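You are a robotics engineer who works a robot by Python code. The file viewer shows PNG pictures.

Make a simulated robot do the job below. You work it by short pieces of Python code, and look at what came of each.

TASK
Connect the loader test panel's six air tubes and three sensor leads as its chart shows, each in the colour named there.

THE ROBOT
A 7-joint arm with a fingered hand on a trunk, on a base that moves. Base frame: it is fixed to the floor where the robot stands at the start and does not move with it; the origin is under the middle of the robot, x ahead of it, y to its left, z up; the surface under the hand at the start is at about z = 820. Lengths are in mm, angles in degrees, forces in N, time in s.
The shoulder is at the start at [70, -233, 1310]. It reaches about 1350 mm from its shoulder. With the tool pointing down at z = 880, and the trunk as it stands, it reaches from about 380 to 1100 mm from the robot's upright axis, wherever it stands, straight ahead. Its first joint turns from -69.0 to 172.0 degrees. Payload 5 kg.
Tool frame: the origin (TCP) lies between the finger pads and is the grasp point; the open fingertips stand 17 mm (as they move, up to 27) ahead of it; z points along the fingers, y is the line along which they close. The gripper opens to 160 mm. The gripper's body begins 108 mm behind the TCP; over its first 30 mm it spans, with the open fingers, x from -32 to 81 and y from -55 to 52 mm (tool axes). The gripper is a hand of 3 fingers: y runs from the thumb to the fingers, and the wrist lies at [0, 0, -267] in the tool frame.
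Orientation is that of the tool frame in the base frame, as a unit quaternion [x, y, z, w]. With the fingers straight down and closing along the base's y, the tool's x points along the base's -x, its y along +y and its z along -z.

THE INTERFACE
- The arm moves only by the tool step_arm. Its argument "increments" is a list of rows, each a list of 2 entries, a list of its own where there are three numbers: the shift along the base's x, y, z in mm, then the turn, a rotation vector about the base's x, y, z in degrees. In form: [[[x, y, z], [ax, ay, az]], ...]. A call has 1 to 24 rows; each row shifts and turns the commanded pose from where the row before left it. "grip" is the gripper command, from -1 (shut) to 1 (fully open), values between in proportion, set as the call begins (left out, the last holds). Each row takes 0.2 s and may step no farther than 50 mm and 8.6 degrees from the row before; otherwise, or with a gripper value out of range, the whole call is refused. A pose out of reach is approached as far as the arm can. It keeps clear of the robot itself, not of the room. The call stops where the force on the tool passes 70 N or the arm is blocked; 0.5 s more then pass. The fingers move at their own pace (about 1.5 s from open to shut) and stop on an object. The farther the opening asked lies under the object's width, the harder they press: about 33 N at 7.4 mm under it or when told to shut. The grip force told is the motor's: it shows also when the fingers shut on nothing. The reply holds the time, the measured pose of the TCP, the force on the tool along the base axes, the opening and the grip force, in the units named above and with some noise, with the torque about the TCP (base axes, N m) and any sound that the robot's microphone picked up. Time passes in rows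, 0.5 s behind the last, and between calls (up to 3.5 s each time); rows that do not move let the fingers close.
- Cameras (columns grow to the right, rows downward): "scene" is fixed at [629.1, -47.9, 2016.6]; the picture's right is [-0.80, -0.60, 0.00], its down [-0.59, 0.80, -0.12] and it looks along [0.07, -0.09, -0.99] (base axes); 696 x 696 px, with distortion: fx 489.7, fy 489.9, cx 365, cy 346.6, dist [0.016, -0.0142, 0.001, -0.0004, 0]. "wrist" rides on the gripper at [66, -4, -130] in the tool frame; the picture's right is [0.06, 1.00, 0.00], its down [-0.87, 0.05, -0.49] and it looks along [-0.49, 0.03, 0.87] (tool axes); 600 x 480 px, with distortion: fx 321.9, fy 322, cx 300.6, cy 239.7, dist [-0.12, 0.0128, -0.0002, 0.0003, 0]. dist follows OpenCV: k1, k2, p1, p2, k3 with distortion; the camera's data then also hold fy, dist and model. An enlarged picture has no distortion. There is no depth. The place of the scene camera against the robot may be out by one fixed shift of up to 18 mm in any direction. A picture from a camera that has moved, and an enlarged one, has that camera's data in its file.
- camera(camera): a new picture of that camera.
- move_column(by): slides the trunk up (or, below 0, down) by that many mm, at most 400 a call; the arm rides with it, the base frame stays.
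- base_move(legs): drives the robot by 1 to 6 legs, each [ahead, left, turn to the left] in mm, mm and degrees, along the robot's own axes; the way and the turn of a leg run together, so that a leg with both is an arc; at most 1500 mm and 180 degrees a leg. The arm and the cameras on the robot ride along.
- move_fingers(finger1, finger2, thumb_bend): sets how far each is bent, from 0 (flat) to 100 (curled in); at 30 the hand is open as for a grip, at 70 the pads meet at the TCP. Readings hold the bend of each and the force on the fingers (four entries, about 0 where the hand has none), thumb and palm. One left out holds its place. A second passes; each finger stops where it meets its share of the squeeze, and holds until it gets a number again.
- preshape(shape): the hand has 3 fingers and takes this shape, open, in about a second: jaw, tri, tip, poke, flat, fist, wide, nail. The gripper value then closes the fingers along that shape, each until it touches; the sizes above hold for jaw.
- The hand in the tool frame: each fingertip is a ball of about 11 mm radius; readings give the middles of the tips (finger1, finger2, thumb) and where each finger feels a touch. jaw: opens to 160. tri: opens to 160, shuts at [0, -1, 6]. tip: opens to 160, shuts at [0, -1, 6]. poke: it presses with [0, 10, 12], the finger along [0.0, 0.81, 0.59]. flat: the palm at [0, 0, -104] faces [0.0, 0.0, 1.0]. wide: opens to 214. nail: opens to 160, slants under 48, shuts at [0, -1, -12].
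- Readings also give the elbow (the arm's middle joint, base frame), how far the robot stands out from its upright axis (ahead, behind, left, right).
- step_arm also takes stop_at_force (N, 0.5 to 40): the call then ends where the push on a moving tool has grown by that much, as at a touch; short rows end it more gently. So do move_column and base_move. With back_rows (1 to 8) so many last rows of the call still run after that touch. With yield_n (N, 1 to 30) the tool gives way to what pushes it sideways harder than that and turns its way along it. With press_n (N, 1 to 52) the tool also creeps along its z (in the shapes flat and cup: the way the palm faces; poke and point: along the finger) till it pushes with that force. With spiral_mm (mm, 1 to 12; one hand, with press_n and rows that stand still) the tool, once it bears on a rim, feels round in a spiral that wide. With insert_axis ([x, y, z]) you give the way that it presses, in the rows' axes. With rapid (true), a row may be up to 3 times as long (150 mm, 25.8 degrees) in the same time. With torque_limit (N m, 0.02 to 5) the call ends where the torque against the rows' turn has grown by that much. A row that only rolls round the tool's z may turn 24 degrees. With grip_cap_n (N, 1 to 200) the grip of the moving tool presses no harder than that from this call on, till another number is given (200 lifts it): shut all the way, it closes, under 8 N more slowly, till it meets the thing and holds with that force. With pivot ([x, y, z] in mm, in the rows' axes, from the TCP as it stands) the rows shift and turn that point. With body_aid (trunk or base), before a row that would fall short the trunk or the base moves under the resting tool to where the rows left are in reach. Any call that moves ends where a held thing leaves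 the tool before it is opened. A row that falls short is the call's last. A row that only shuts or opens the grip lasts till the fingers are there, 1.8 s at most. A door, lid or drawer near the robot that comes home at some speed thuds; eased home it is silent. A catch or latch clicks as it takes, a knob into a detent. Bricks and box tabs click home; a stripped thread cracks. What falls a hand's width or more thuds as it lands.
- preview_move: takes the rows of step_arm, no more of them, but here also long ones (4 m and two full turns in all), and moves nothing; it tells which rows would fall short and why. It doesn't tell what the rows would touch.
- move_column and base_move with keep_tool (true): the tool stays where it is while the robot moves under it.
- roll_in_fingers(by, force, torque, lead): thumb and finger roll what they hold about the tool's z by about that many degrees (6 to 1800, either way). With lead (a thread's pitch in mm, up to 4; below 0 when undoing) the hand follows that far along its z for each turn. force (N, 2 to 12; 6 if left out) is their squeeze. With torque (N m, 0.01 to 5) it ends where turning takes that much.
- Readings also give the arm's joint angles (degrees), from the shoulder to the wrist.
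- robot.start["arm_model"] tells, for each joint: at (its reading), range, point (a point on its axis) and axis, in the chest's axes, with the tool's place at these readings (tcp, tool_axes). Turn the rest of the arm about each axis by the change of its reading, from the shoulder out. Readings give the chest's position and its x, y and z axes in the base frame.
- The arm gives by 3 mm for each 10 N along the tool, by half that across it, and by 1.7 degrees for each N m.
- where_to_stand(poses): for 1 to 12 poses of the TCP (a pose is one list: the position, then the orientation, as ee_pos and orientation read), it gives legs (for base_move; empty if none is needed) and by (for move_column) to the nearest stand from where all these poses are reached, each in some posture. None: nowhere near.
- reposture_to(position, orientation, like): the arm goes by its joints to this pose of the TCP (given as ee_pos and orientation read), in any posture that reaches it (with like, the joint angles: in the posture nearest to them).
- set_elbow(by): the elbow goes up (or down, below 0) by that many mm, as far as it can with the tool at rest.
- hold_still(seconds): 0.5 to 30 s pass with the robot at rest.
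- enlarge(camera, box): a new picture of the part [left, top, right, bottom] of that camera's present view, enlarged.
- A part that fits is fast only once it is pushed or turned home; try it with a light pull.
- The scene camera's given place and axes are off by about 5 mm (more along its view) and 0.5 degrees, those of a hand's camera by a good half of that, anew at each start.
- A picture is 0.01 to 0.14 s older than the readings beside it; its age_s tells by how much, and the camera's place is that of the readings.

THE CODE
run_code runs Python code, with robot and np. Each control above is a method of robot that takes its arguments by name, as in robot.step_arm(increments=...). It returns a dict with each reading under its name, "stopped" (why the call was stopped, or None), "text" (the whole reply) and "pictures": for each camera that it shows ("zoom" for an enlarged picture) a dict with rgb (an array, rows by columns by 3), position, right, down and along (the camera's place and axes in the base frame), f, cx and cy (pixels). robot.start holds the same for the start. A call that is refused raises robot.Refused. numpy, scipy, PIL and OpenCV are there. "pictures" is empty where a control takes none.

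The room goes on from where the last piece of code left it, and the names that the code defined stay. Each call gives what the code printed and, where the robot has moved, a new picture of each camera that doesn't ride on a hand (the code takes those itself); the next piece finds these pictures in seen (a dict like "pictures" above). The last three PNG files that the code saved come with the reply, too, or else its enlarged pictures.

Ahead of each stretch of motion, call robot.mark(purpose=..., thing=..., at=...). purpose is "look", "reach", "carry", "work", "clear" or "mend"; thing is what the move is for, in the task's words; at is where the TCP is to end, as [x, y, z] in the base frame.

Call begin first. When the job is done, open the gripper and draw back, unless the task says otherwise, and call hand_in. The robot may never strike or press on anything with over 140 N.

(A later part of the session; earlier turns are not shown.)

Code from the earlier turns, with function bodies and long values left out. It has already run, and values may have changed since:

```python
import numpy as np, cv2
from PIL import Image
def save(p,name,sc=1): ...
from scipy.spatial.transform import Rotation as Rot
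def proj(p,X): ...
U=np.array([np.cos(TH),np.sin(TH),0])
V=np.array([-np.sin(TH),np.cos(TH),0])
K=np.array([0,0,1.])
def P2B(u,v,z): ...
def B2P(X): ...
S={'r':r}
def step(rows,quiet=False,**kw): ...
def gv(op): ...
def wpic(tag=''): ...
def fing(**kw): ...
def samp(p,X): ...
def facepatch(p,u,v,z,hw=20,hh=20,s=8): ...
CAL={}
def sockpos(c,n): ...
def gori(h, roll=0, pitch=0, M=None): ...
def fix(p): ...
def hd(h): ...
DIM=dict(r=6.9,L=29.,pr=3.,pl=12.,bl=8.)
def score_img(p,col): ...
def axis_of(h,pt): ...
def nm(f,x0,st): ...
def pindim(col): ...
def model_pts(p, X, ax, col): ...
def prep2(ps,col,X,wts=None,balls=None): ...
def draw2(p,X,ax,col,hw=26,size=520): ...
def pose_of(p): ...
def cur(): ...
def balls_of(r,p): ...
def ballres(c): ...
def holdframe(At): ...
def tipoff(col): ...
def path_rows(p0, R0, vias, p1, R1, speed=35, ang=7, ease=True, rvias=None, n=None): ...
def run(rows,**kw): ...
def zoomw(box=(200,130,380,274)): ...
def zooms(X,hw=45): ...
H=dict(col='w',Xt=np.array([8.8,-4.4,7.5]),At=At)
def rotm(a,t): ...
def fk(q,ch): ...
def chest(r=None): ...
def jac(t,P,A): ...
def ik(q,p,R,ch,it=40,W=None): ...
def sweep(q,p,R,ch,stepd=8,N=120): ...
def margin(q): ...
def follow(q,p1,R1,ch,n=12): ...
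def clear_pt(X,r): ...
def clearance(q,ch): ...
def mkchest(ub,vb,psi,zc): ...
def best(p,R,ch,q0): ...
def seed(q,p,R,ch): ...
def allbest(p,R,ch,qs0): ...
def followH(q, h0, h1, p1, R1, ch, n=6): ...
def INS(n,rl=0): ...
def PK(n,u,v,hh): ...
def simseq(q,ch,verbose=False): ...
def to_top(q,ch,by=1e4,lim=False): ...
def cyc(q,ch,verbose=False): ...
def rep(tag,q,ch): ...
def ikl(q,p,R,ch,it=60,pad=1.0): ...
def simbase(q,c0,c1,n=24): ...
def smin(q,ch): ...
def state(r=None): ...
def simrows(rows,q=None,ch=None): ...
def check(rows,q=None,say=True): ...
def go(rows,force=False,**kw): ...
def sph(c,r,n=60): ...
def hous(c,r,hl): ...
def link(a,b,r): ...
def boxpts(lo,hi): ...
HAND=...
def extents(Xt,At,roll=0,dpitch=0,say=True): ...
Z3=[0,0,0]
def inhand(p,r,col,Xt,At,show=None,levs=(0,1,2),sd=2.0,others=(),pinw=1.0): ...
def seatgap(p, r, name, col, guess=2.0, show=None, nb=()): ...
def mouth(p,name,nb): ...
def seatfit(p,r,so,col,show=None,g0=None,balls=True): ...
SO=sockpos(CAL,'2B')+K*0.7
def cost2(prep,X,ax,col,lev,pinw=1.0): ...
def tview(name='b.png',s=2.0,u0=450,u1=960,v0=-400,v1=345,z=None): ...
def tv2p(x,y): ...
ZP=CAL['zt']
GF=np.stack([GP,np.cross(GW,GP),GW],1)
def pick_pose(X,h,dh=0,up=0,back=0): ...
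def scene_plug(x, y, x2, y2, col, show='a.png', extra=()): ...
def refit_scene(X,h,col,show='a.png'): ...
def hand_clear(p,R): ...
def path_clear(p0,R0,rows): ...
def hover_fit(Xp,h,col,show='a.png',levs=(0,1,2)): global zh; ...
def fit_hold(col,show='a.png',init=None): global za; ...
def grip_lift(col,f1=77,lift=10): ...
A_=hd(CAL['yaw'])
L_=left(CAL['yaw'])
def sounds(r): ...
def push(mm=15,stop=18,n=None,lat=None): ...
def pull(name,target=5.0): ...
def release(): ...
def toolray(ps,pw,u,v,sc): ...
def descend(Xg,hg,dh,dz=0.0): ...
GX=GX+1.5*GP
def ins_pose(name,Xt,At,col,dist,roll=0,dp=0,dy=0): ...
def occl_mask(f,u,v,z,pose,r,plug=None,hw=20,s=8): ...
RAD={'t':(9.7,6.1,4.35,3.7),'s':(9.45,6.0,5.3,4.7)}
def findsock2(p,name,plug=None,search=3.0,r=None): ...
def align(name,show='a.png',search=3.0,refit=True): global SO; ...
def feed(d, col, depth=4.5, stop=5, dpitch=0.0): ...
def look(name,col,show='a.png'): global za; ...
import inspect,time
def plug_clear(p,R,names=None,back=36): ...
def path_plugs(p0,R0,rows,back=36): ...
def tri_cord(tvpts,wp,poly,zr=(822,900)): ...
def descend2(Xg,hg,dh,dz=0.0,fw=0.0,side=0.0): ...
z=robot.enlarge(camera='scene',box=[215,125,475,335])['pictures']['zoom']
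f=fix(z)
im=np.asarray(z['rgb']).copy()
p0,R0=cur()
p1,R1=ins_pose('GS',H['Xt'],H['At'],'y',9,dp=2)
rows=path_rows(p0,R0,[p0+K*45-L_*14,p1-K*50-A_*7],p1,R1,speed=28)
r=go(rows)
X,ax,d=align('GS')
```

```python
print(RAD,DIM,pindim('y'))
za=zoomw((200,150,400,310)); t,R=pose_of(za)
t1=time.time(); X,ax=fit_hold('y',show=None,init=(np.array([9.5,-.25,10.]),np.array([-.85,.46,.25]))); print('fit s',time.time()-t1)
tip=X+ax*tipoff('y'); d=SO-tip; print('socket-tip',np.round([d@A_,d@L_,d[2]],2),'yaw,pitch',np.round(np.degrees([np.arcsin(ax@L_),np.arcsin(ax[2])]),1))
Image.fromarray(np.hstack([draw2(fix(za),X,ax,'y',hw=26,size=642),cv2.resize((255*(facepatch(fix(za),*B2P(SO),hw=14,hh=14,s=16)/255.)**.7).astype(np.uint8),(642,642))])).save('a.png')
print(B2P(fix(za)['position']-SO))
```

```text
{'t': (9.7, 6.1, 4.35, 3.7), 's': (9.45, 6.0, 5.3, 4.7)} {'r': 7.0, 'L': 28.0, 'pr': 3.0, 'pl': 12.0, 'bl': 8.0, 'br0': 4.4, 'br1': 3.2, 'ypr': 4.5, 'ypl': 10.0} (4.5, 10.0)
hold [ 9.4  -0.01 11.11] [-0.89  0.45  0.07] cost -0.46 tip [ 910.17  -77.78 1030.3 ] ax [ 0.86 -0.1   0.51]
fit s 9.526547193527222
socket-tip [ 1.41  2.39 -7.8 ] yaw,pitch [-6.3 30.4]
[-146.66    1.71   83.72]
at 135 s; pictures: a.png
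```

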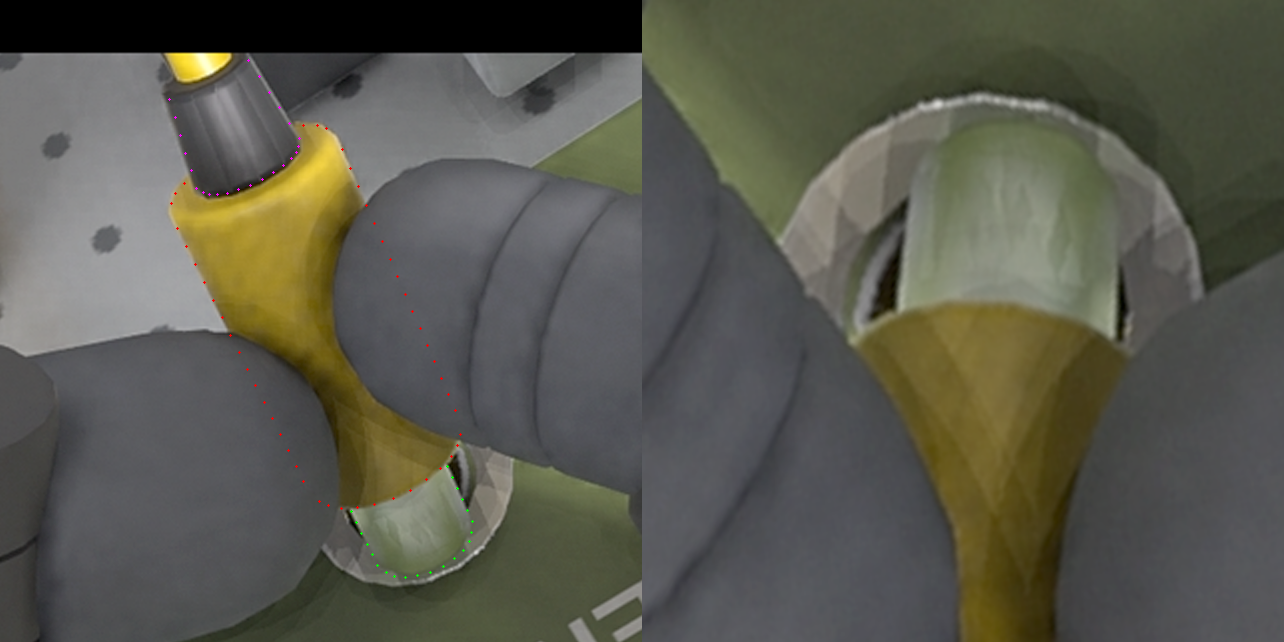

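```python
import os
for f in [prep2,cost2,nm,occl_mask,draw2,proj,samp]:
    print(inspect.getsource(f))
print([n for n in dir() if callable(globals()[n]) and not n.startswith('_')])
print(os.cpu_count())
```

```text
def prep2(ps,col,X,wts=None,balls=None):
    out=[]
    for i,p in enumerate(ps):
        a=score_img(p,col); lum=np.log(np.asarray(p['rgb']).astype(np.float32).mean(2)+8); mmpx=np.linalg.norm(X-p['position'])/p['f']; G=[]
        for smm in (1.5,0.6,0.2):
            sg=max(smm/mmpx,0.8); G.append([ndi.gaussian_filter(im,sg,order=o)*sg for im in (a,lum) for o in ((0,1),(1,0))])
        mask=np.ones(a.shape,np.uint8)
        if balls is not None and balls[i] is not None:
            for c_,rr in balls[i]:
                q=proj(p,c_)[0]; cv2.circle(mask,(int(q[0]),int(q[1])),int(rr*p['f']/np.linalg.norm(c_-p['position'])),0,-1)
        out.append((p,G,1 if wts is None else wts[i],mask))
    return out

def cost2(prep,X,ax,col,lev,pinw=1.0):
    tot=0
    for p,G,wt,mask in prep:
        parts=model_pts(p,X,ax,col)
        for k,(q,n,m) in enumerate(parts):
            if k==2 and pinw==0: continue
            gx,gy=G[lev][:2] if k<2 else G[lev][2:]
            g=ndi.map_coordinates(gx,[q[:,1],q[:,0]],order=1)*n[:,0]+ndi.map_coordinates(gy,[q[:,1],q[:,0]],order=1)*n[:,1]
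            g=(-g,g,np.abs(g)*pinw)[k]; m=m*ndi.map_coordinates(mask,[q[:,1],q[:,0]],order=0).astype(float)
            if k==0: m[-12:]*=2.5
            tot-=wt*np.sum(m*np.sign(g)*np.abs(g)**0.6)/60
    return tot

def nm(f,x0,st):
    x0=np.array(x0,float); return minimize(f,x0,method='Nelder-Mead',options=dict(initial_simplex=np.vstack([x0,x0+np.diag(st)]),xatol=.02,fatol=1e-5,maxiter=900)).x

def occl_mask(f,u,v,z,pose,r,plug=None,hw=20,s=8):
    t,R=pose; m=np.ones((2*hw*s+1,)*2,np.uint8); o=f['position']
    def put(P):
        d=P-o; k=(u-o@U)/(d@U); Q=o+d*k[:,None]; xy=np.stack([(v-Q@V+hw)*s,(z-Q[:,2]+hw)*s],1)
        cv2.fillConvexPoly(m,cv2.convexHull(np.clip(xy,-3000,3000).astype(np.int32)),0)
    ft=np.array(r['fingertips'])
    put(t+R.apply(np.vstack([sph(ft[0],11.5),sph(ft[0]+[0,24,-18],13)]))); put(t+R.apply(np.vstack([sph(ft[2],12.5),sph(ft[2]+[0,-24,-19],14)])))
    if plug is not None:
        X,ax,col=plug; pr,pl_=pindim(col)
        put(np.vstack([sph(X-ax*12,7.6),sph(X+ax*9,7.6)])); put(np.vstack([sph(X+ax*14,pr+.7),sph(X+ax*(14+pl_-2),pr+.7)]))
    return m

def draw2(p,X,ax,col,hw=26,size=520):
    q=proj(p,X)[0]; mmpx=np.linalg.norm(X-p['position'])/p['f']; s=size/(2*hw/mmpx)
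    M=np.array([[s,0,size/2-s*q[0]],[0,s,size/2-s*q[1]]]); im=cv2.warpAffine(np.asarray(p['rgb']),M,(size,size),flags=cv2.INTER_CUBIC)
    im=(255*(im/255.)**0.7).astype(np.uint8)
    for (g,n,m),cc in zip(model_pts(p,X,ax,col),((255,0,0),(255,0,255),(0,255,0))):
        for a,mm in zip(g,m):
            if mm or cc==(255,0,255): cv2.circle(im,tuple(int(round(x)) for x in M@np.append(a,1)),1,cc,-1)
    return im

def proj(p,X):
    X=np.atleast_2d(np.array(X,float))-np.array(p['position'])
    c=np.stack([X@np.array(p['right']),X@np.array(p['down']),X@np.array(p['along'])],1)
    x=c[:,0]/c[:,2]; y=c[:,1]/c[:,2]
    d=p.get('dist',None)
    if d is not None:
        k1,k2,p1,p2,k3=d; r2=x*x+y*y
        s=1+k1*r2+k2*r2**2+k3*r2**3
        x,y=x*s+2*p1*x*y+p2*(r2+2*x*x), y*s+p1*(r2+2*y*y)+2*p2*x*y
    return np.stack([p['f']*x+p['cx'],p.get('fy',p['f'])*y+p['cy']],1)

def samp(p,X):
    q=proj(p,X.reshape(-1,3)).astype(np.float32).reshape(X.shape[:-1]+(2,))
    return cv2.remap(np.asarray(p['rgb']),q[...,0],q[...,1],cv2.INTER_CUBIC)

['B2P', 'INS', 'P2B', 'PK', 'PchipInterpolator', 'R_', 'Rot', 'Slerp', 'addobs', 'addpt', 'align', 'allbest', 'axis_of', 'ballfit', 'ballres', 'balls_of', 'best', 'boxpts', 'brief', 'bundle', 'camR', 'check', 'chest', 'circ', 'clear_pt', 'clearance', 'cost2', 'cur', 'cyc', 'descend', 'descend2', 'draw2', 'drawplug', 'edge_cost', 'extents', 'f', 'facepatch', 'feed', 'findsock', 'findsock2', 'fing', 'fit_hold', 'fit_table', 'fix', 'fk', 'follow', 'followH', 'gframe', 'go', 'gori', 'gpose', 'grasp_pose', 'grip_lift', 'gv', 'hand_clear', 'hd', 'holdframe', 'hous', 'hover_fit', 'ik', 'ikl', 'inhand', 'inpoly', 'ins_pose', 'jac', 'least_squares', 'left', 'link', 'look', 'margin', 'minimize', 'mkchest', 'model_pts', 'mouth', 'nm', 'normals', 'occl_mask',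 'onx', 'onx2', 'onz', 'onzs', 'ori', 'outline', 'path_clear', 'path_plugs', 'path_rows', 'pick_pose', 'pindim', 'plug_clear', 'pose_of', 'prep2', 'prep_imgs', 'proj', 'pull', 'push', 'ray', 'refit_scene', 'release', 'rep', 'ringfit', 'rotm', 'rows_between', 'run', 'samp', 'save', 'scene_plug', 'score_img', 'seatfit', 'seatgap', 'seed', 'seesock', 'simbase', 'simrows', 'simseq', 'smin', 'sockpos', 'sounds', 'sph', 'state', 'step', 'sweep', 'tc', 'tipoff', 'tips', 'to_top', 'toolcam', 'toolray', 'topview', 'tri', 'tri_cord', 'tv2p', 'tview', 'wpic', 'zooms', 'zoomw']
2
at 135 s; pictures: none, as the robot has not moved
```

```python
f=fix(za); print(za['rgb'].shape,za['f'],za.get('age_s'))
t1=time.time(); pr_=prep2([f],'y',H['X'],balls=[balls_of(S['r'],za)]); print('prep',time.time()-t1)
t1=time.time(); [cost2(pr_,H['X'],H['ax'],'y',1) for i in range(50)]; print('cost',(time.time()-t1)/50)
t1=time.time(); findsock2(za,'GS',(H['X'],H['ax'],'y')); print('sock',time.time()-t1)
za_creep=za
```

```text
(479, 600, 3) 944.1 0.093
prep 0.27229785919189453
cost 0.004566078186035156
sock 0.2296442985534668
at 135 s; pictures: none, as the robot has not moved
```

```python
NP_=np.array([.447,.893,-.055]); NP_/=np.linalg.norm(NP_)
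def tool_cam(p):
    t,R=pose_of(p); f=fix(p); q={k:f[k] for k in ('f','cx','cy')}; Ri=R.inv()
    q['position']=Ri.apply(f['position']-t)
    for k in ('right','down','along'): q[k]=Ri.apply(f[k])
    return q
TCAM=tool_cam(za_creep); ZB=(200,150,400,310)
def make_table(Xt,At,col,ths=np.arange(-20,56,1.5),yaws=(-6,-3,0,3,6)):
    T=dict(Xt=np.array(Xt),col=col,At=[],q=[],n=[],w=[],k=None,th=[])
    for th in ths:
        a=Rot.from_rotvec(-NP_*np.radians(th)).apply(At); e=NP_-a*(a@NP_); e/=np.linalg.norm(e)
        for y in yaws:
            b=a*np.cos(np.radians(y))+e*np.sin(np.radians(y)); P=model_pts(TCAM,T['Xt'],b,col)
            w=[m.astype(float) for _,_,m in P]; w[0][-12:]*=2.5
            T['At'].append(b); T['th'].append((th,y)); T['q'].append(np.vstack([x[0] for x in P])); T['n'].append(np.vstack([x[1] for x in P])); T['w'].append(np.concatenate(w))
    T['k']=np.concatenate([[i]*len(x[0]) for i,x in enumerate(P)])
    for k in ('At','q','n','w','th'): T[k]=np.array(T[k],np.float32)
    return T
def fast_fit(p,T,r=None,thr=None,shift=2.5):
    r=r or S['r']; col=T['col']; a=score_img(p,col).astype(np.float32); lum=np.log(np.asarray(p['rgb']).astype(np.float32).mean(2)+8)
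    D=np.linalg.norm(T['Xt']-TCAM['position']); mmpx=D/TCAM['f']; mask=np.ones(a.shape,np.float32); ft=np.array(r['fingertips'])
    for c_,rr in ((ft[0],10.8),(ft[2],12.3),(ft[0]+[0,8,-7],11),(ft[2]+[0,-8,-6],12.5)):
        q=proj(TCAM,c_)[0]; cv2.circle(mask,(int(q[0]),int(q[1])),int(rr*TCAM['f']/np.linalg.norm(c_-TCAM['position'])),0,-1)
    def grads(smm):
        sg=max(smm/mmpx,.8); o=[]
        for im in (a,lum):
            b=cv2.GaussianBlur(im,(0,0),sg); o.append(np.dstack([cv2.Sobel(b,cv2.CV_32F,1,0,ksize=1),cv2.Sobel(b,cv2.CV_32F,0,1,ksize=1)])*(sg/2)*mask[...,None])
        return np.dstack(o)
    k=T['k']; sgn=np.where(k==0,-1,1).astype(np.float32)
    def ev(G,idx,sh):
        q=T['q'][idx][:,None]+sh[None,:,None,:].astype(np.float32); s_=q.shape[:3]
        v=cv2.remap(G,q.reshape(-1,s_[2],2),None,cv2.INTER_LINEAR).reshape(s_+(4,)); n=T['n'][idx][:,None]
        g=np.where(k<2,(v[...,0]*n[...,0]+v[...,1]*n[...,1])*sgn,np.abs(v[...,2]*n[...,0]+v[...,3]*n[...,1]))
        return -(T['w'][idx][:,None]*np.sign(g)*np.abs(g)**.6).sum(-1)/60
    grid=lambda h,n:np.stack(np.meshgrid(np.linspace(-h,h,n),np.linspace(-h,h,n)),-1).reshape(-1,2)/mmpx
    th=T['th']; ok=np.ones(len(th),bool) if thr is None else (th[:,0]>=thr[0])&(th[:,0]<=thr[1])
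    ui=np.unique(th[:,0],return_inverse=True)[1]; idx=np.where(ok&(ui%2==0))[0]; sh=grid(shift,7)
    c=ev(grads(.6),idx,sh); i,j=np.unravel_index(c.argmin(),c.shape); i=idx[i]; s0_=sh[j]
    idx=np.where(np.abs(th[:,0]-th[i,0])<=4.6)[0]; sh=s0_+grid(.9,9)
    c=ev(grads(.22),idx,sh); w=np.exp(-(c-c.min())/0.004); w/=w.sum()
    At=(w.sum(1)[:,None]*T['At'][idx]).sum(0).astype(float); At/=np.linalg.norm(At); s1=(w.sum(0)[:,None]*sh).sum(0); tt=(w.sum(1)[:,None]*th[idx]).sum(0)
    Xt=T['Xt']+(TCAM['right']*s1[0]+TCAM['down']*s1[1])*((T['Xt']-TCAM['position'])@TCAM['along'])/TCAM['f']
    return Xt,At,tt,float(c.min())
At0=np.array([-.73,.40,.56]); At0/=np.linalg.norm(At0)
print(Rot.from_rotvec(-NP_*np.radians(28)).apply(At0))
t1=time.time(); TB=make_table((9.56,-.25,9.7),At0,'y'); print('table',time.time()-t1)
t1=time.time(); o=fast_fit(za_creep,TB); print(o,time.time()-t1)
t,R=pose_of(za_creep); a=draw2(fix(za_creep),t+R.apply(o[0]),R.apply(o[1]),'y',hw=26,size=642)
s=B2P(SO); im=facepatch(fix(za_creep),s[0],s[1]+15,s[2]-10,hw=40,hh=40,s=8).copy()
for zz in (-20,-25,-30): cv2.line(im,(0,int(320+(-10-zz)*8)),(640,int(320+(-10-zz)*8)),(255,0,0),1)
Image.fromarray(np.hstack([a,cv2.resize(im,(642,642))])).save('a.png'); print(s)
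```

```text
[-0.89  0.45  0.1 ]
table 0.7020912170410156
(array([ 9.95, -0.1 ,  9.92]), array([-0.89,  0.45,  0.08]), array([29.16,  0.  ]), -0.43745622763607916) 0.26989030838012695
[ 911.57  -75.38 1022.51]
at 135 s; pictures: a.png
```

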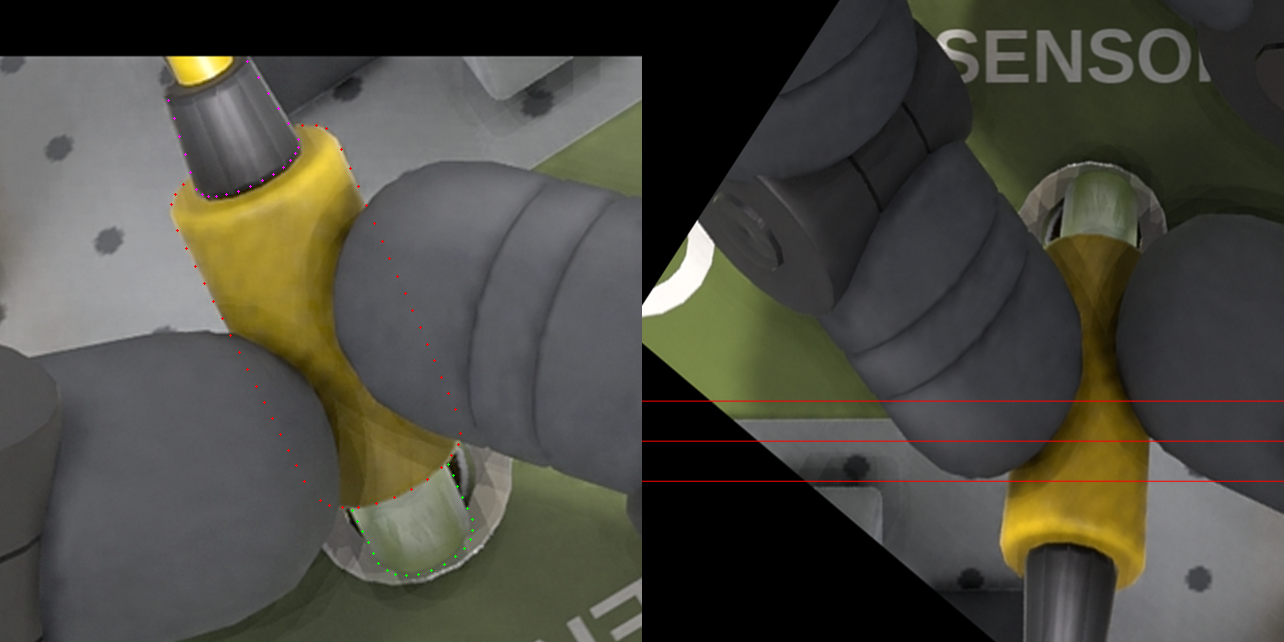

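```python
def quick(T=None,thr=None,say=True):
    global za
    za=zoomw(ZB); Xt,At,tt,c=fast_fit(za,T or TB,thr=thr); t,R=pose_of(za)
    H.update(Xt=Xt,At=At,X=t+R.apply(Xt),ax=R.apply(At)); ax=H['ax']
    if say: print('quick: Xt',Xt,'th',tt,'cost',round(c,2),'yaw,pitch',np.round(np.degrees([np.arcsin(ax@L_),np.arcsin(ax[2])]),1))
    return t,R,H['X'],ax
def showq(name='a.png',hw=26): Image.fromarray(draw2(fix(za),H['X'],H['ax'],H['col'],hw=hw,size=642)).save(name)
reach=lambda th:24*np.cos(np.radians(th))-4.5*np.sin(np.radians(th)); top_=lambda th:24*np.sin(np.radians(th))+4.5*np.cos(np.radians(th))
uE,zE=915.3,1000.0
t,R,X,ax=quick(thr=(25,56)); th=np.degrees(np.arcsin(ax[2])); v=B2P(X)[1]
for dpp in (4,6,8,10,12):
    ta=th+dpp+1.5; R1=Rot.from_rotvec(-L_*np.radians(dpp))*R; c=P2B(uE-reach(ta),v,zE-top_(ta)); cl=hand_clear(c-R1.apply(H['Xt']),R1)['box']
    if cl>2.5: break
print('pitch',th,'dpp',dpp,'clear',cl,B2P(c))
if cl>2.5 and ta<52:
    robot.mark(purpose='mend',thing='yellow plug, levelled under the gripper box',at=(P2B(uE-24,v,zE-4.5)-R1.apply(H['Xt'])).tolist())
    cB=B2P(X); cc=B2P(c); pts=[P2B(cB[0]-3.5,v,cB[2]-7),P2B(cB[0]-3,v,(cB[2]+cc[2])/2-5),P2B(cB[0]+1,v,cc[2]-3),P2B(cc[0],v,cc[2]-3)]
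    rows=[]; a=X
    for i,b in enumerate(pts): rows.append([(b-a).tolist(),(-L_*dpp/2).tolist() if i in(1,2) else Z3]); a=b
    r=step(rows,pivot=(X-t).tolist())
    rows=[]
    for q_ in np.linspace(ta,-3,9):
        b=P2B(uE-reach(q_)+0.5,v,zE-top_(q_)); rows.append([(b-a).tolist(),Z3]); a=b
    r=step(rows,stop_at_force=10); print(r['finger forces'],r['touch'])
    quick()
showq()
```

```text
quick: Xt [ 9.94 -0.05  9.91] th [31.03  0.  ] cost -0.44 yaw,pitch [-6.4 31.6]
pitch 31.590587083117995 dpp 4 clear 3.3 [898.87 -75.2  981.94]
t 139.2 P [899.79 -81.29 994.6 ] F(uvz) [-0.53  0.36 -0.7 ] M [-0.03, -0.01, -0.02] open 10.7 gf 21.1 J [26.3, 117.3, -114.3, 104.2, 21.0, -23.0, 95.3] stop: None
t 141.3 P [ 892.71  -83.1  1008.3 ] F(uvz) [-1.4  -0.23 -6.8 ] M [0.01, 0.13, 0.04] open 11.3 gf 17.7 J [25.8, 119.1, -113.5, 106.0, 20.4, -22.9, 95.0] stop: None
[15.5, 0.1, 0.0, 0.0, 19.4, 0.1] [[12.4, 4.9, 10.3], None, [8.0, -8.2, 13.4]]
quick: Xt [11.42 -0.99 10.79] th [ 1.07 -3.22] cost -0.38 yaw,pitch [-1.9  5.8]
at 141 s; pictures: scene, a.png
```

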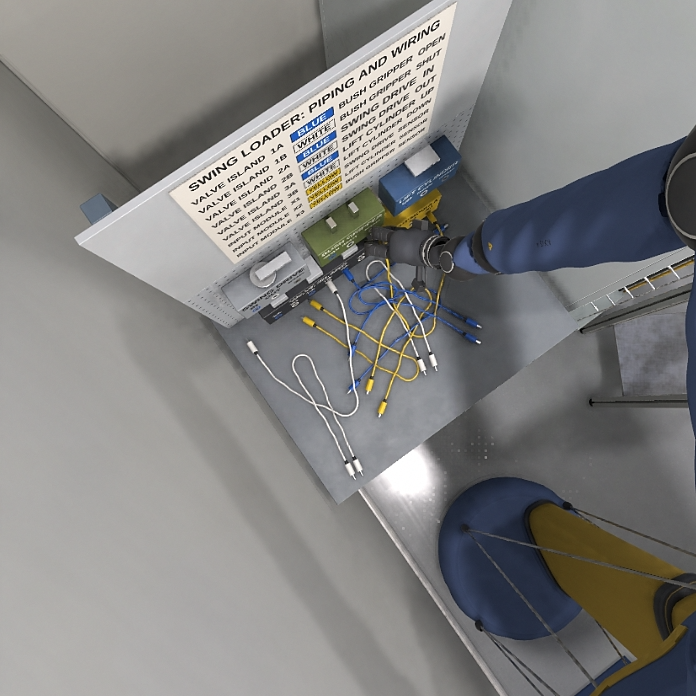

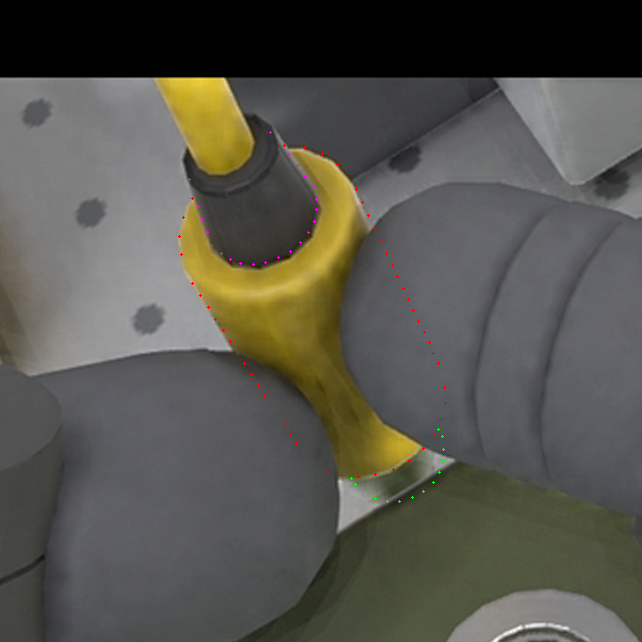

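```python
def qalign(name,T=None,thr=None,antic=0.7):
    global SO
    t,R,X,ax=quick(T,thr); s=sockpos(CAL,name); SO,q,im=findsock2(za,name,(X,ax,H['col']),2.25)
    if np.abs(SO-s).max()>2.6: print('socket fit doubtful',B2P(SO-s)); SO=s
    d=SO-(X+ax*tipoff(H['col'])); print('socket off',B2P(SO-s),'q',round(q,2),'socket-tip',np.round([d@A_,d@L_,d[2]],2))
    S['al']=(za,X,ax,im); return d-K*antic
def showal(name='b.png'):
    z,X,ax,im=S['al']; Image.fromarray(np.hstack([draw2(fix(z),X,ax,H['col'],hw=26,size=642),im])).save(name)
def tipdepth():
    tip=H['X']+H['ax']*tipoff(H['col']); d=tip-SO; print('tip - socket (depth,left,up)',np.round([d@A_,d@L_,d[2]],2)); return d
t,R,X,ax=quick(thr=(-20,12)); F=B2P(S['r']['contact_force'])
R1=Rot.from_rotvec(L_*np.radians(2.0))*R; ax1=R1.apply(H['At']); 
tgt=sockpos(CAL,'GS')-K*1.3+L_*.6-A_*6-ax1*24-K*1.5
robot.mark(purpose='work',thing='yellow plug into GRIPPER SENSOR',at=(tgt+A_*16-R1.apply(H['Xt'])).tolist())
a=X+K*1.5; pts=[X-A_*4.5-K*.5,X-A_*9+K*3,tgt-K*8-A_*1,tgt]; rows=[]
for i,b in enumerate(pts): rows.append([(b-a).tolist(),(L_*1.0).tolist() if i>1 else Z3]); a=b
r=step(rows,pivot=(X-t).tolist())
d=qalign('GS',thr=(-20,25))
if np.linalg.norm(d-A_*(d@A_))<6 and abs(H['ax'][2])<.25:
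    dep=feed(d,'y',depth=4.5,stop=7,dpitch=0.); quick(thr=(-20,25)); tipdepth()
showq(); showal()
```

```text
quick: Xt [11.43  2.4  10.65] th [9.82 2.29] cost -0.03 yaw,pitch [ 1.2 15.8]
t 144.9 P [ 884.05  -84.58 1028.7 ] F(uvz) [-1.02 -0.43  0.5 ] M [-0.02, 0.0, 0.02] open 3.1 gf 0.1 J [24.9, 121.6, -112.2, 107.5, 19.0, -20.3, 95.8] stop: None
quick: Xt [ 7.24 -0.02  8.37] th [27.69  3.93] cost -0.11 yaw,pitch [-1.9 31.7]
socket off [ 0.   -0.1   2.21] q 0.15 socket-tip [ 7.8   3.22 -3.66]
at 145 s; pictures: scene, a.png, b.png
```

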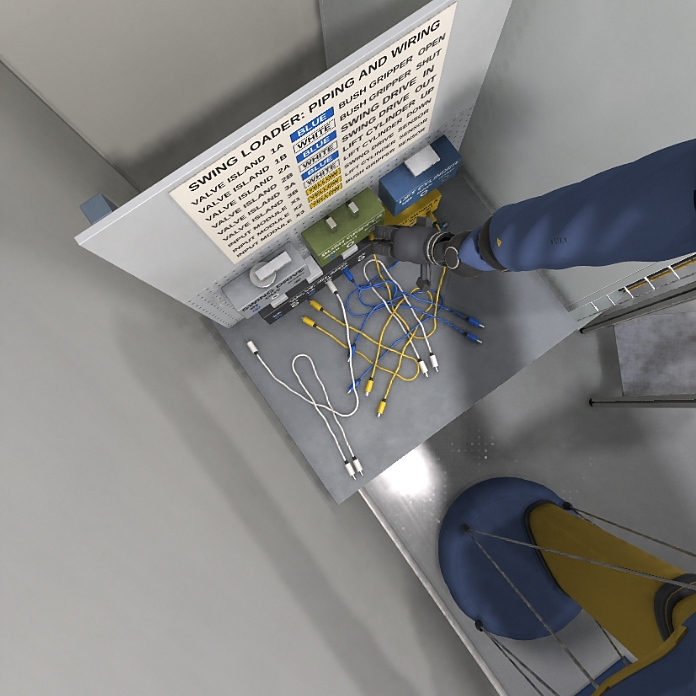

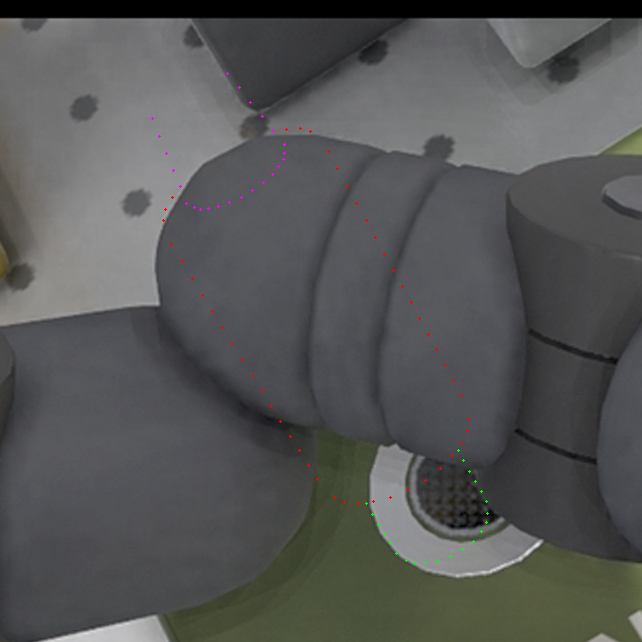

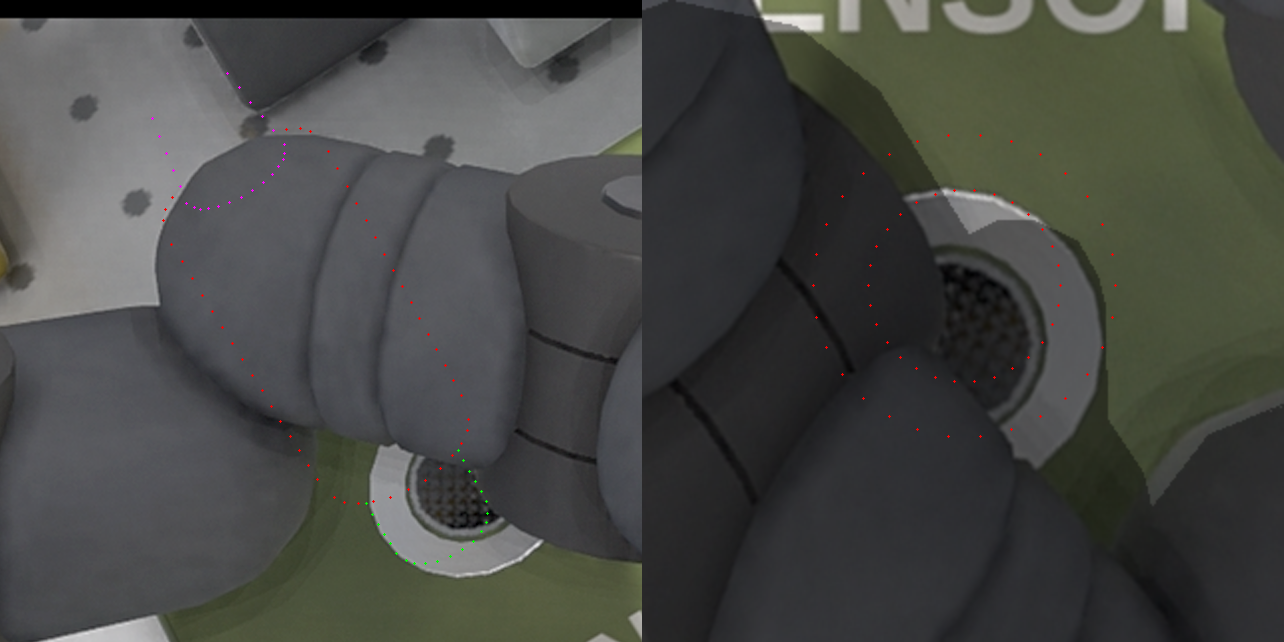

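```python
print(S['r']['text'])
tview('b.png'); pw=wpic('drop'); save(pw,'a.png',2)
```

```text
clock: 144.9
ee_pos: [817.7, -346.5, 1028.7]
orientation: [0.379, 0.862, 0.129, 0.31]
contact_force: [-1.1, -0.1, 0.5]
moment: [-0.02, 0.0, 0.02]
opening: 3.1
grip_force: 0.1
shape: fingers
bend: [76.0, 100.0, 67.0]
finger forces: [0.0, 0.0, 0.0, 0.1, 0.0, 0.0]
fingertips: [[15.0, -3.6, -2.4], [-15.2, -24.8, -53.4], [0.0, -13.3, -2.6]]
joint angles: [24.9, 121.6, -112.2, 107.5, 19.0, -20.3, 95.8]
elbow: [489.1, -318.2, 1733.0]
joints allow a turn about the tool's z of: [110.0, -290.0]
trunk travel left (down, up): [-888.0, 52.0]
robot x, y, heading: [-137.3, 61.5, 63.1]
stands out: [280.0, 280.0, 280.0, 1054.0]
chest position: [-130.1, 59.1, 1497.9]
chest axes: [[0.4545, 0.8908, 0.0001], [-0.8908, 0.4544, 0.0067], [0.0059, -0.0032, 1.0]]
stops so far: 1
at 145 s; pictures: b.png, a.png
```

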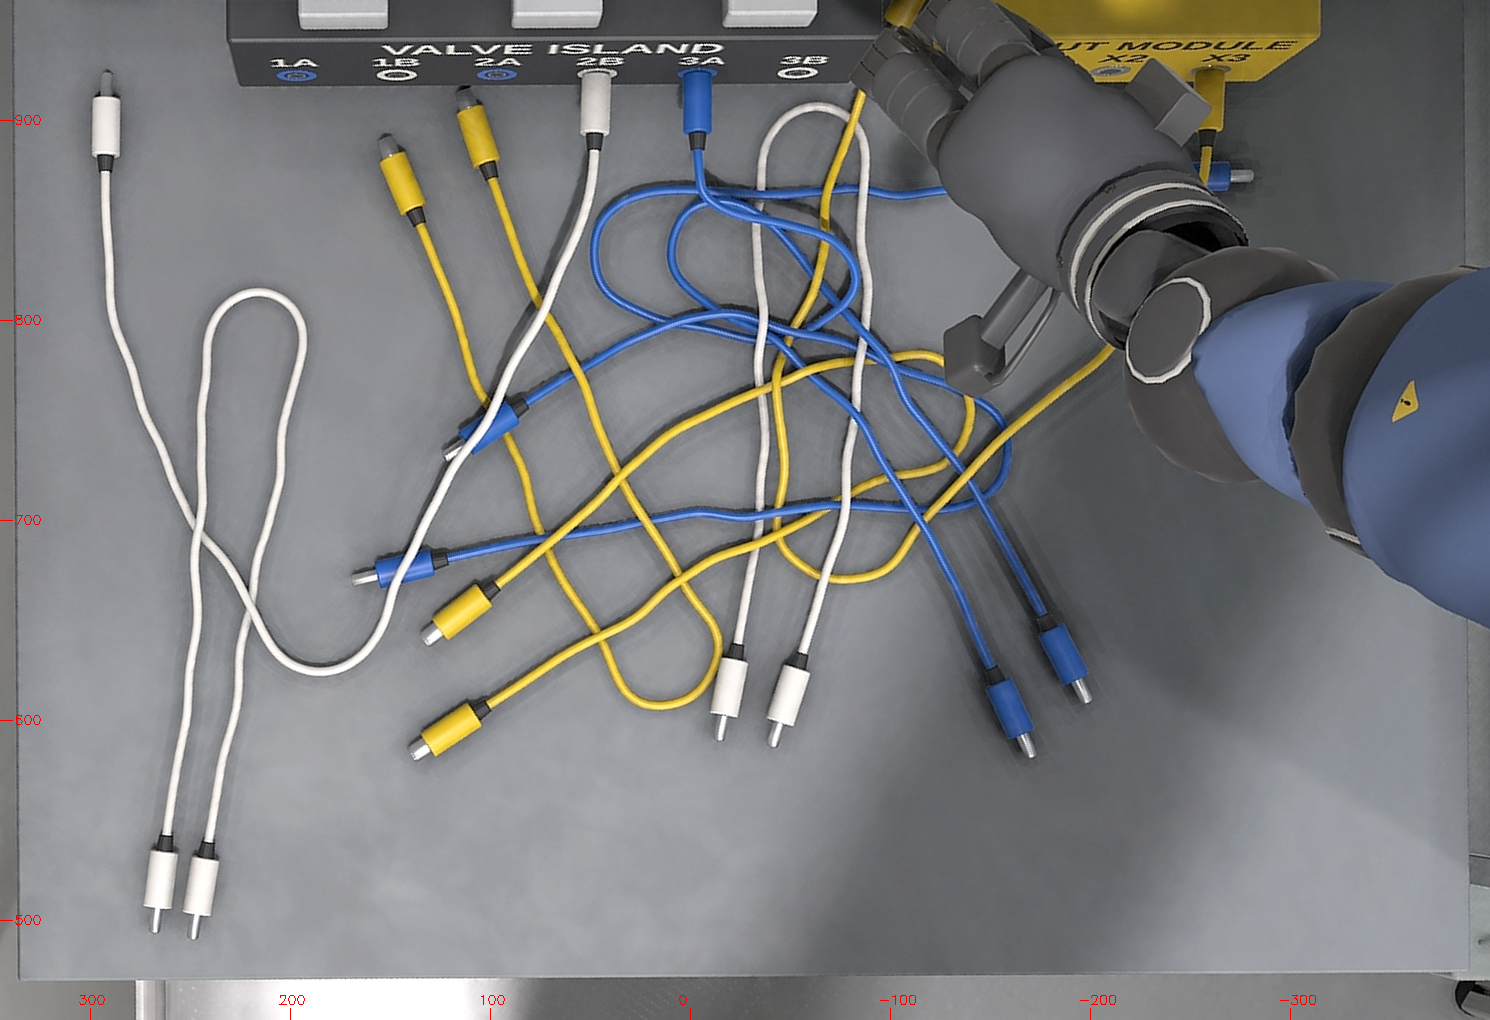

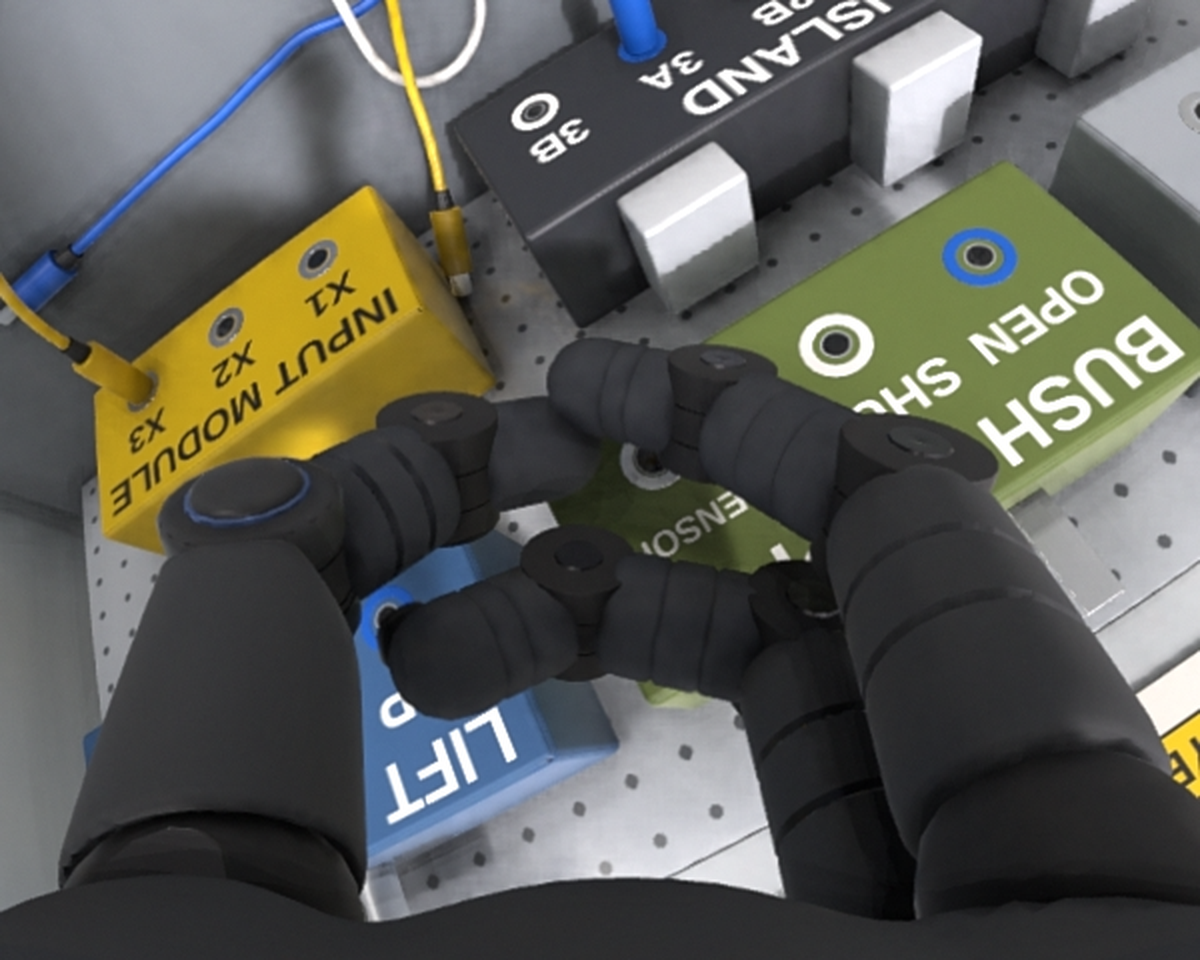

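```python
zs=robot.enlarge(camera='scene',box=[340,205,440,305])['pictures']['zoom']; save(zs,'a.png',1.5)
zw=zoomw((110,0,330,176)); save(zw,'b.png',2)
poly=np.array([(392,0),(398,40),(410,90),(428,140),(440,190),(445,210),(455,270),(462,290)])/2
YC=tri_cord([(910,0),(895,25),(860,95),(850,125),(838,160),(828,200),(822,250)],pw,poly,(820,930))
```

```text
(910, 0) [ 950. -102.  862.] 0.1
(895, 25) [940. -97. 855.] 0.1
(860, 95) [912. -84. 830.] 0.2
(850, 125) [898. -80. 826.] 0.2
(838, 160) [880. -74. 828.] 0.3
(828, 200) [856. -66. 846.] 8.1
(822, 250) [826. -58. 874.] 45.2
at 145 s; pictures: a.png, b.png
```

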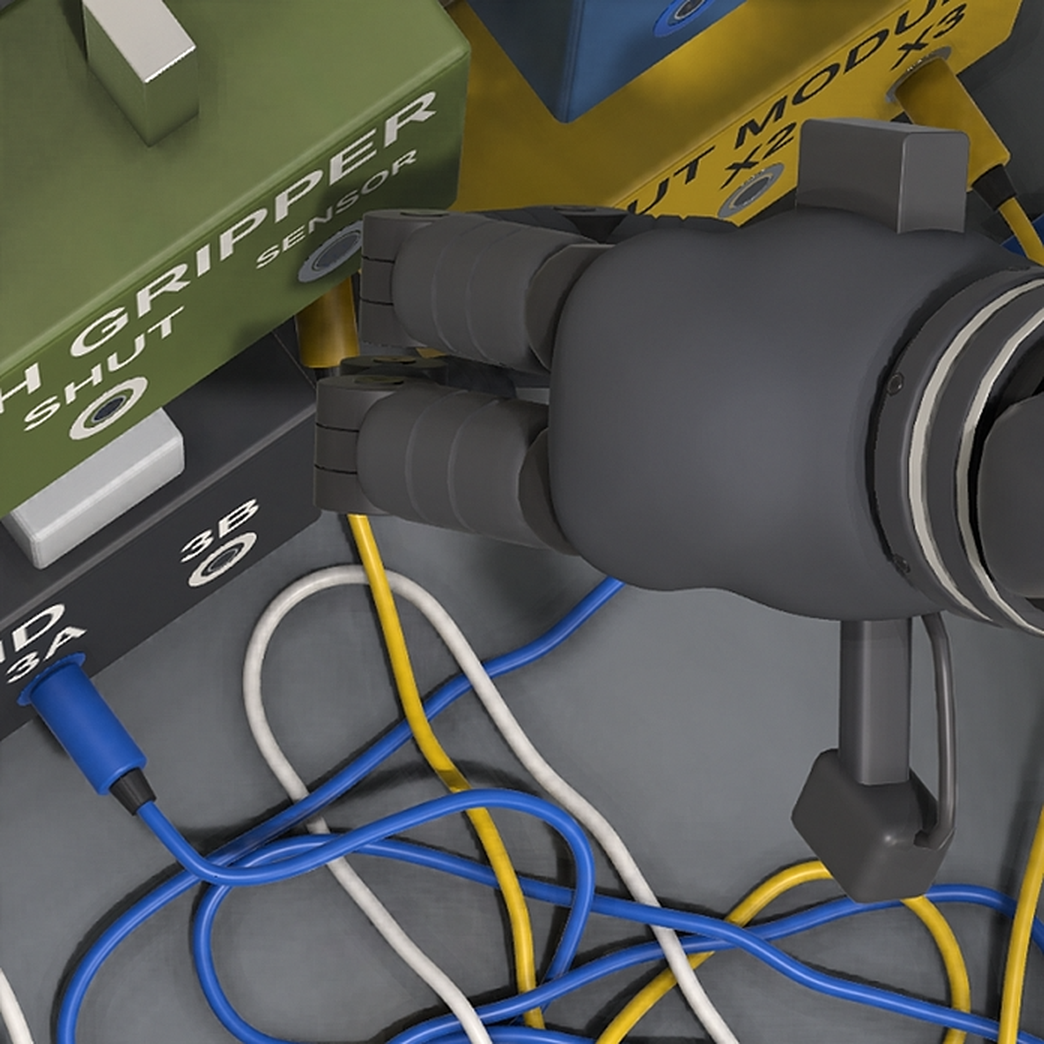

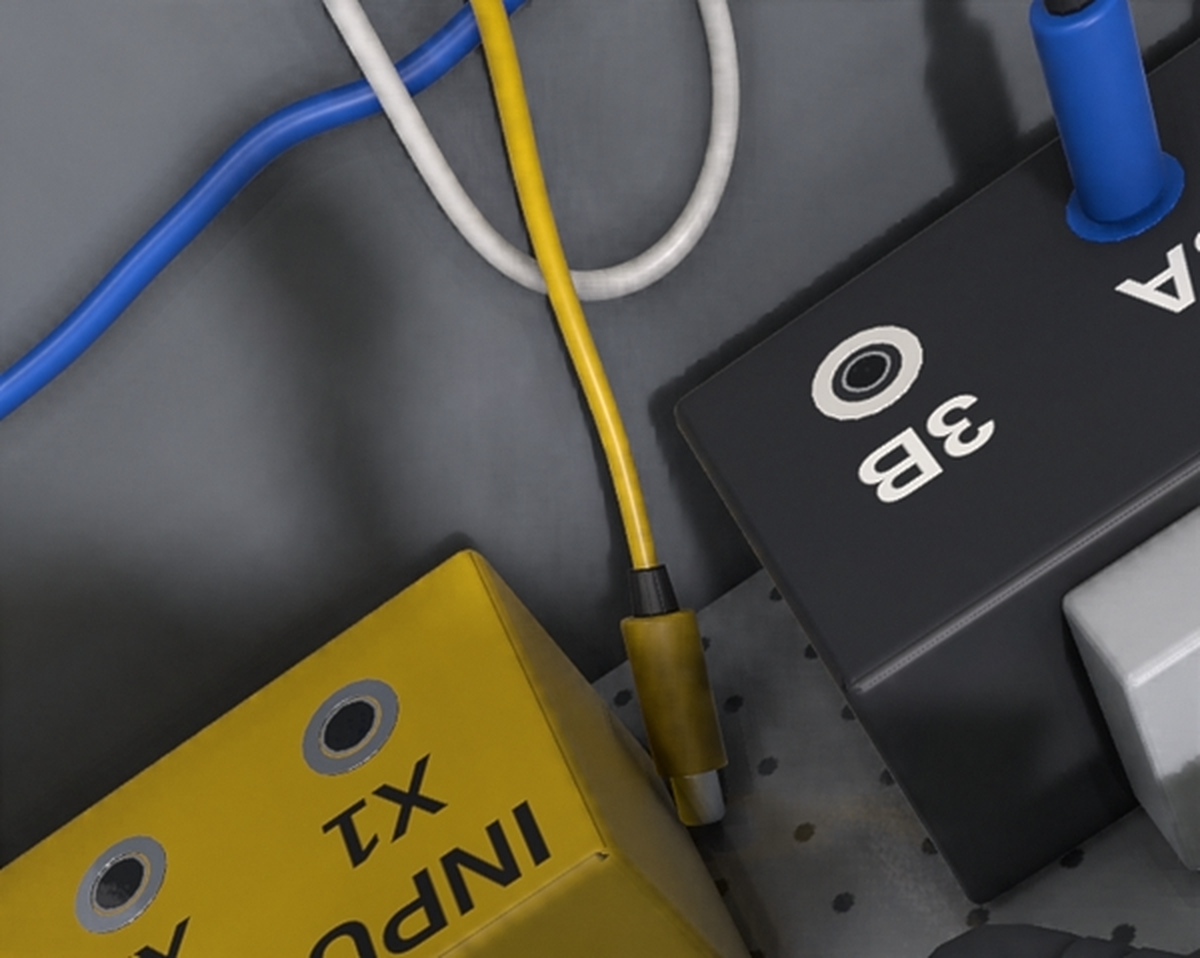

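```python
F1O=np.array([15.2,21.,6.5]); THO=np.array([0,-21.5,-2.])
for k in ('f1tip','thtip','thd','thmid','f2m'): 
    P_=HAND[k]; print(k,P_.mean(0).round(1),(P_.max(0)-P_.min(0)).round(1))
for lean,roll in [(0,0),(0,-4),(0,-8),(5,-4),(5,-8),(8,-6),(8,-10),(12,-8),(12,-12)]:
    R=gori(0,roll,lean,GF); z={k:R.apply(v-GX)[:,2].min()+7 for k,v in HAND.items()}
    a=R.apply(F1O-GX); b=R.apply(THO-GX); c=R.apply(np.array([15.2,4.6,1.])-GX); d=R.apply(np.array([.5,-19,-1.7])-GX)
    print(lean,roll,{k:round(float(z[k]),1) for k in ('f1tip','thtip','thd','thmid','thm','thp','cam')},'open',a.round(1),b.round(1),'shut',c.round(1),d.round(1))
```

```text
f1tip [15.2 16.3 -7.5] [20.2 41.3 39.3]
thtip [  0.2 -29.3 -11.3] [22.7 46.7 41.8]
thd [  0.  -41.5 -21. ] [25.  24.4 24.4]
thmid [  0.  -50.3 -40.5] [25.  42.4 64.1]
f2m [-15.2  36.  -53. ] [28. 26. 26.]
0 0 {'f1tip': 2.6, 'thtip': -0.5, 'thd': -1.7, 'thmid': 1.9, 'thm': 16.1, 'thp': 22.2, 'cam': 68.5} open [-2.7 20.1  9.5] [ -5.7 -25.1   2. ] shut [-9.8  4.7  6. ] [ -5.3 -22.7   2.8]
0 -4 {'f1tip': 2.2, 'thtip': 1.0, 'thd': 1.4, 'thmid': 5.1, 'thm': 21.0, 'thp': 27.2, 'cam': 69.7} open [-2.7 20.7  8. ] [ -5.7 -24.9   3.8] shut [-9.8  5.1  5.6] [ -5.3 -22.4   4.4]
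0 -8 {'f1tip': 1.7, 'thtip': 2.4, 'thd': 4.4, 'thmid': 8.4, 'thm': 25.4, 'thp': 32.1, 'cam': 70.5} open [-2.7 21.2  6.6] [ -5.7 -24.6   5.5] shut [-9.8  5.5  5.3] [ -5.3 -22.1   5.9]
5 -4 {'f1tip': 1.2, 'thtip': 0.3, 'thd': -0.9, 'thmid': 3.0, 'thm': 16.0, 'thp': 22.7, 'cam': 57.8} open [-3.4 20.7  7.8] [ -6.  -24.9   3.3] shut [-10.2   5.1   4.8] [ -5.7 -22.4   3.9]
5 -8 {'f1tip': 0.8, 'thtip': 1.8, 'thd': 2.2, 'thmid': 6.3, 'thm': 20.7, 'thp': 27.5, 'cam': 58.6} open [-3.3 21.2  6.3] [ -6.1 -24.6   5. ] shut [-10.2   5.5   4.4] [ -5.8 -22.1   5.4]
8 -6 {'f1tip': 0.4, 'thtip': 0.7, 'thd': -0.7, 'thmid': 3.4, 'thm': 15.4, 'thp': 22.3, 'cam': 50.9} open [-3.7 21.   6.9] [ -6.3 -24.8   3.8] shut [-10.4   5.3   4. ] [ -6.  -22.3   4.4]
8 -10 {'f1tip': -0.0, 'thtip': 2.1, 'thd': 2.3, 'thmid': 6.6, 'thm': 20.0, 'thp': 27.1, 'cam': 51.6} open [-3.5 21.5  5.4] [ -6.5 -24.4   5.5] shut [-10.4   5.7   3.7] [ -6.2 -21.8   5.9]
12 -8 {'f1tip': -0.5, 'thtip': 0.9, 'thd': -1.0, 'thmid': 3.3, 'thm': 13.7, 'thp': 20.9, 'cam': 41.3} open [-4.  21.2  5.9] [ -6.7 -24.6   4.2] shut [-10.6   5.5   3.1] [ -6.4 -22.1   4.7]
12 -12 {'f1tip': -1.0, 'thtip': 2.4, 'thd': 2.1, 'thmid': 6.5, 'thm': 18.2, 'thp': 25.6, 'cam': 41.8} open [-3.7 21.7  4.4] [ -7.1 -24.1   5.9] shut [-10.6   5.9   2.7] [ -6.7 -21.6   6.2]
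at 145 s; pictures: none, as the robot has not moved
```

```python
def pick2(X,h,dh=-3,up=0,back=0,lean=10,roll=-9):
    R=gori(h+dh,roll,lean,GF); return np.array(X)+K*up-hd(h)*back-R.apply(GX),R
G=P2B(889.5,-78.5,ZP); hG=-18-17.5
pg,Rg=pick2(G,hG,0,lean=7,roll=-8); print(hand_clear(pg,Rg),plug_clear(pg,Rg))
ph,Rh=pick2(G,hG,0,up=38,back=6,lean=7,roll=-8); p0,R0=cur()
rows=path_rows(p0,R0,[p0-A_*12-K*35],ph,Rh,speed=35); check(rows); print(path_clear(p0,R0,rows)); print(path_plugs(p0,R0,rows))
robot.mark(purpose='mend',thing='yellow lead whose plug fell between the boxes',at=pg.tolist())
r=go(rows); r=fing(finger1=66,thumb_bend=62); state()
pw=wpic('cord'); save(pw,'a.png',2)
def wtop(p,uc,vc,z,hw=60,s=7,name='b.png',marks=()):
    vv,uu=np.meshgrid(vc-np.arange(-hw*s,hw*s)/s,uc-np.arange(-hw*s,hw*s)/s); im=samp(fix(p),uu[...,None]*U+vv[...,None]*V+z*K); im=(255*(im/255.)**.75).astype(np.uint8)
    px=lambda u,v:(int((vc+hw-v)*s),int((uc+hw-u)*s))
    for u in range(int(uc-hw)//20*20+20,int(uc+hw),20): cv2.putText(im,str(u),(2,px(u,0)[1]+4),0,.45,(255,0,0),1)
    for v in range(int(vc-hw)//20*20+20,int(vc+hw),20): cv2.putText(im,str(v),(px(0,v)[0]-14,im.shape[0]-6),0,.45,(255,0,0),1)
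    for Xm,rr in marks: b=B2P(Xm); cv2.circle(im,px(b[0],b[1]),int(rr*s),(0,255,0),1)
    if name: Image.fromarray(im).save(name)
    return im
ft=np.array(r['fingertips'])
wtop(pw,870,-85,825,marks=[(pg+Rg.apply(ft[0]),11),(pg+Rg.apply(ft[2]),11),(pg+Rg.apply([0,-41.5,-21]),12)]);
```

```text
{'box': np.float64(14.9), 'wall': np.float64(242.3), 'tab': np.float64(-0.0)} {'3A': (22.2, 'f1m')}
sim: rows 6 margin 26 clear 134 ok True end [  28.  105. -113.  101.    5.  -39.  108.] elbow [ 627. -117. 1591.]
{'box': [25.0, 30.0, 30.0, 28.0, 23.0, 21.0], 'wall': [220.0, 227.0, 234.0, 238.0, 242.0, 244.0], 'tab': [171.0, 142.0, 111.0, 81.0, 50.0, 38.0]}
[{}, {}, {}, {}, {}, {}]
sim: rows 6 margin 26 clear 134 ok True end [  28.  105. -113.  101.    5.  -39.  108.] elbow [ 627. -117. 1591.]
t 146.5 P [878.38 -81.23 878.2 ] F(uvz) [ 0.35  0.22 -0.1 ] M [-0.02, -0.04, -0.01] open 3.1 gf 0.0 J [27.6, 105.6, -113.0, 101.6, 5.3, -39.1, 108.2] stop: None
t 147.3 bend [67.0, 100.0, 63.0] tips [[15.0, 18.0, 6.0], [-15.2, -24.8, -53.4], [-0.4, -17.9, -2.9]] ff [0.0, 0.0, 0.0, 0.0, 0.1, 0.0] gf 0.1 F(uvz) [-0.91  0.24  0.4 ] stop None
J [27.7, 105.6, -112.9, 101.5, 5.1, -39.1, 108.3] elbow [ 623. -110. 1599.] cl 134 P [878.44 -81.1  878.4 ] base [-137.3, 61.5, 63.1] ff [0.0, 0.0, 0.0, 0.0, 0.1, 0.0] stop None []
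at 147 s; pictures: scene, a.png, b.png
```

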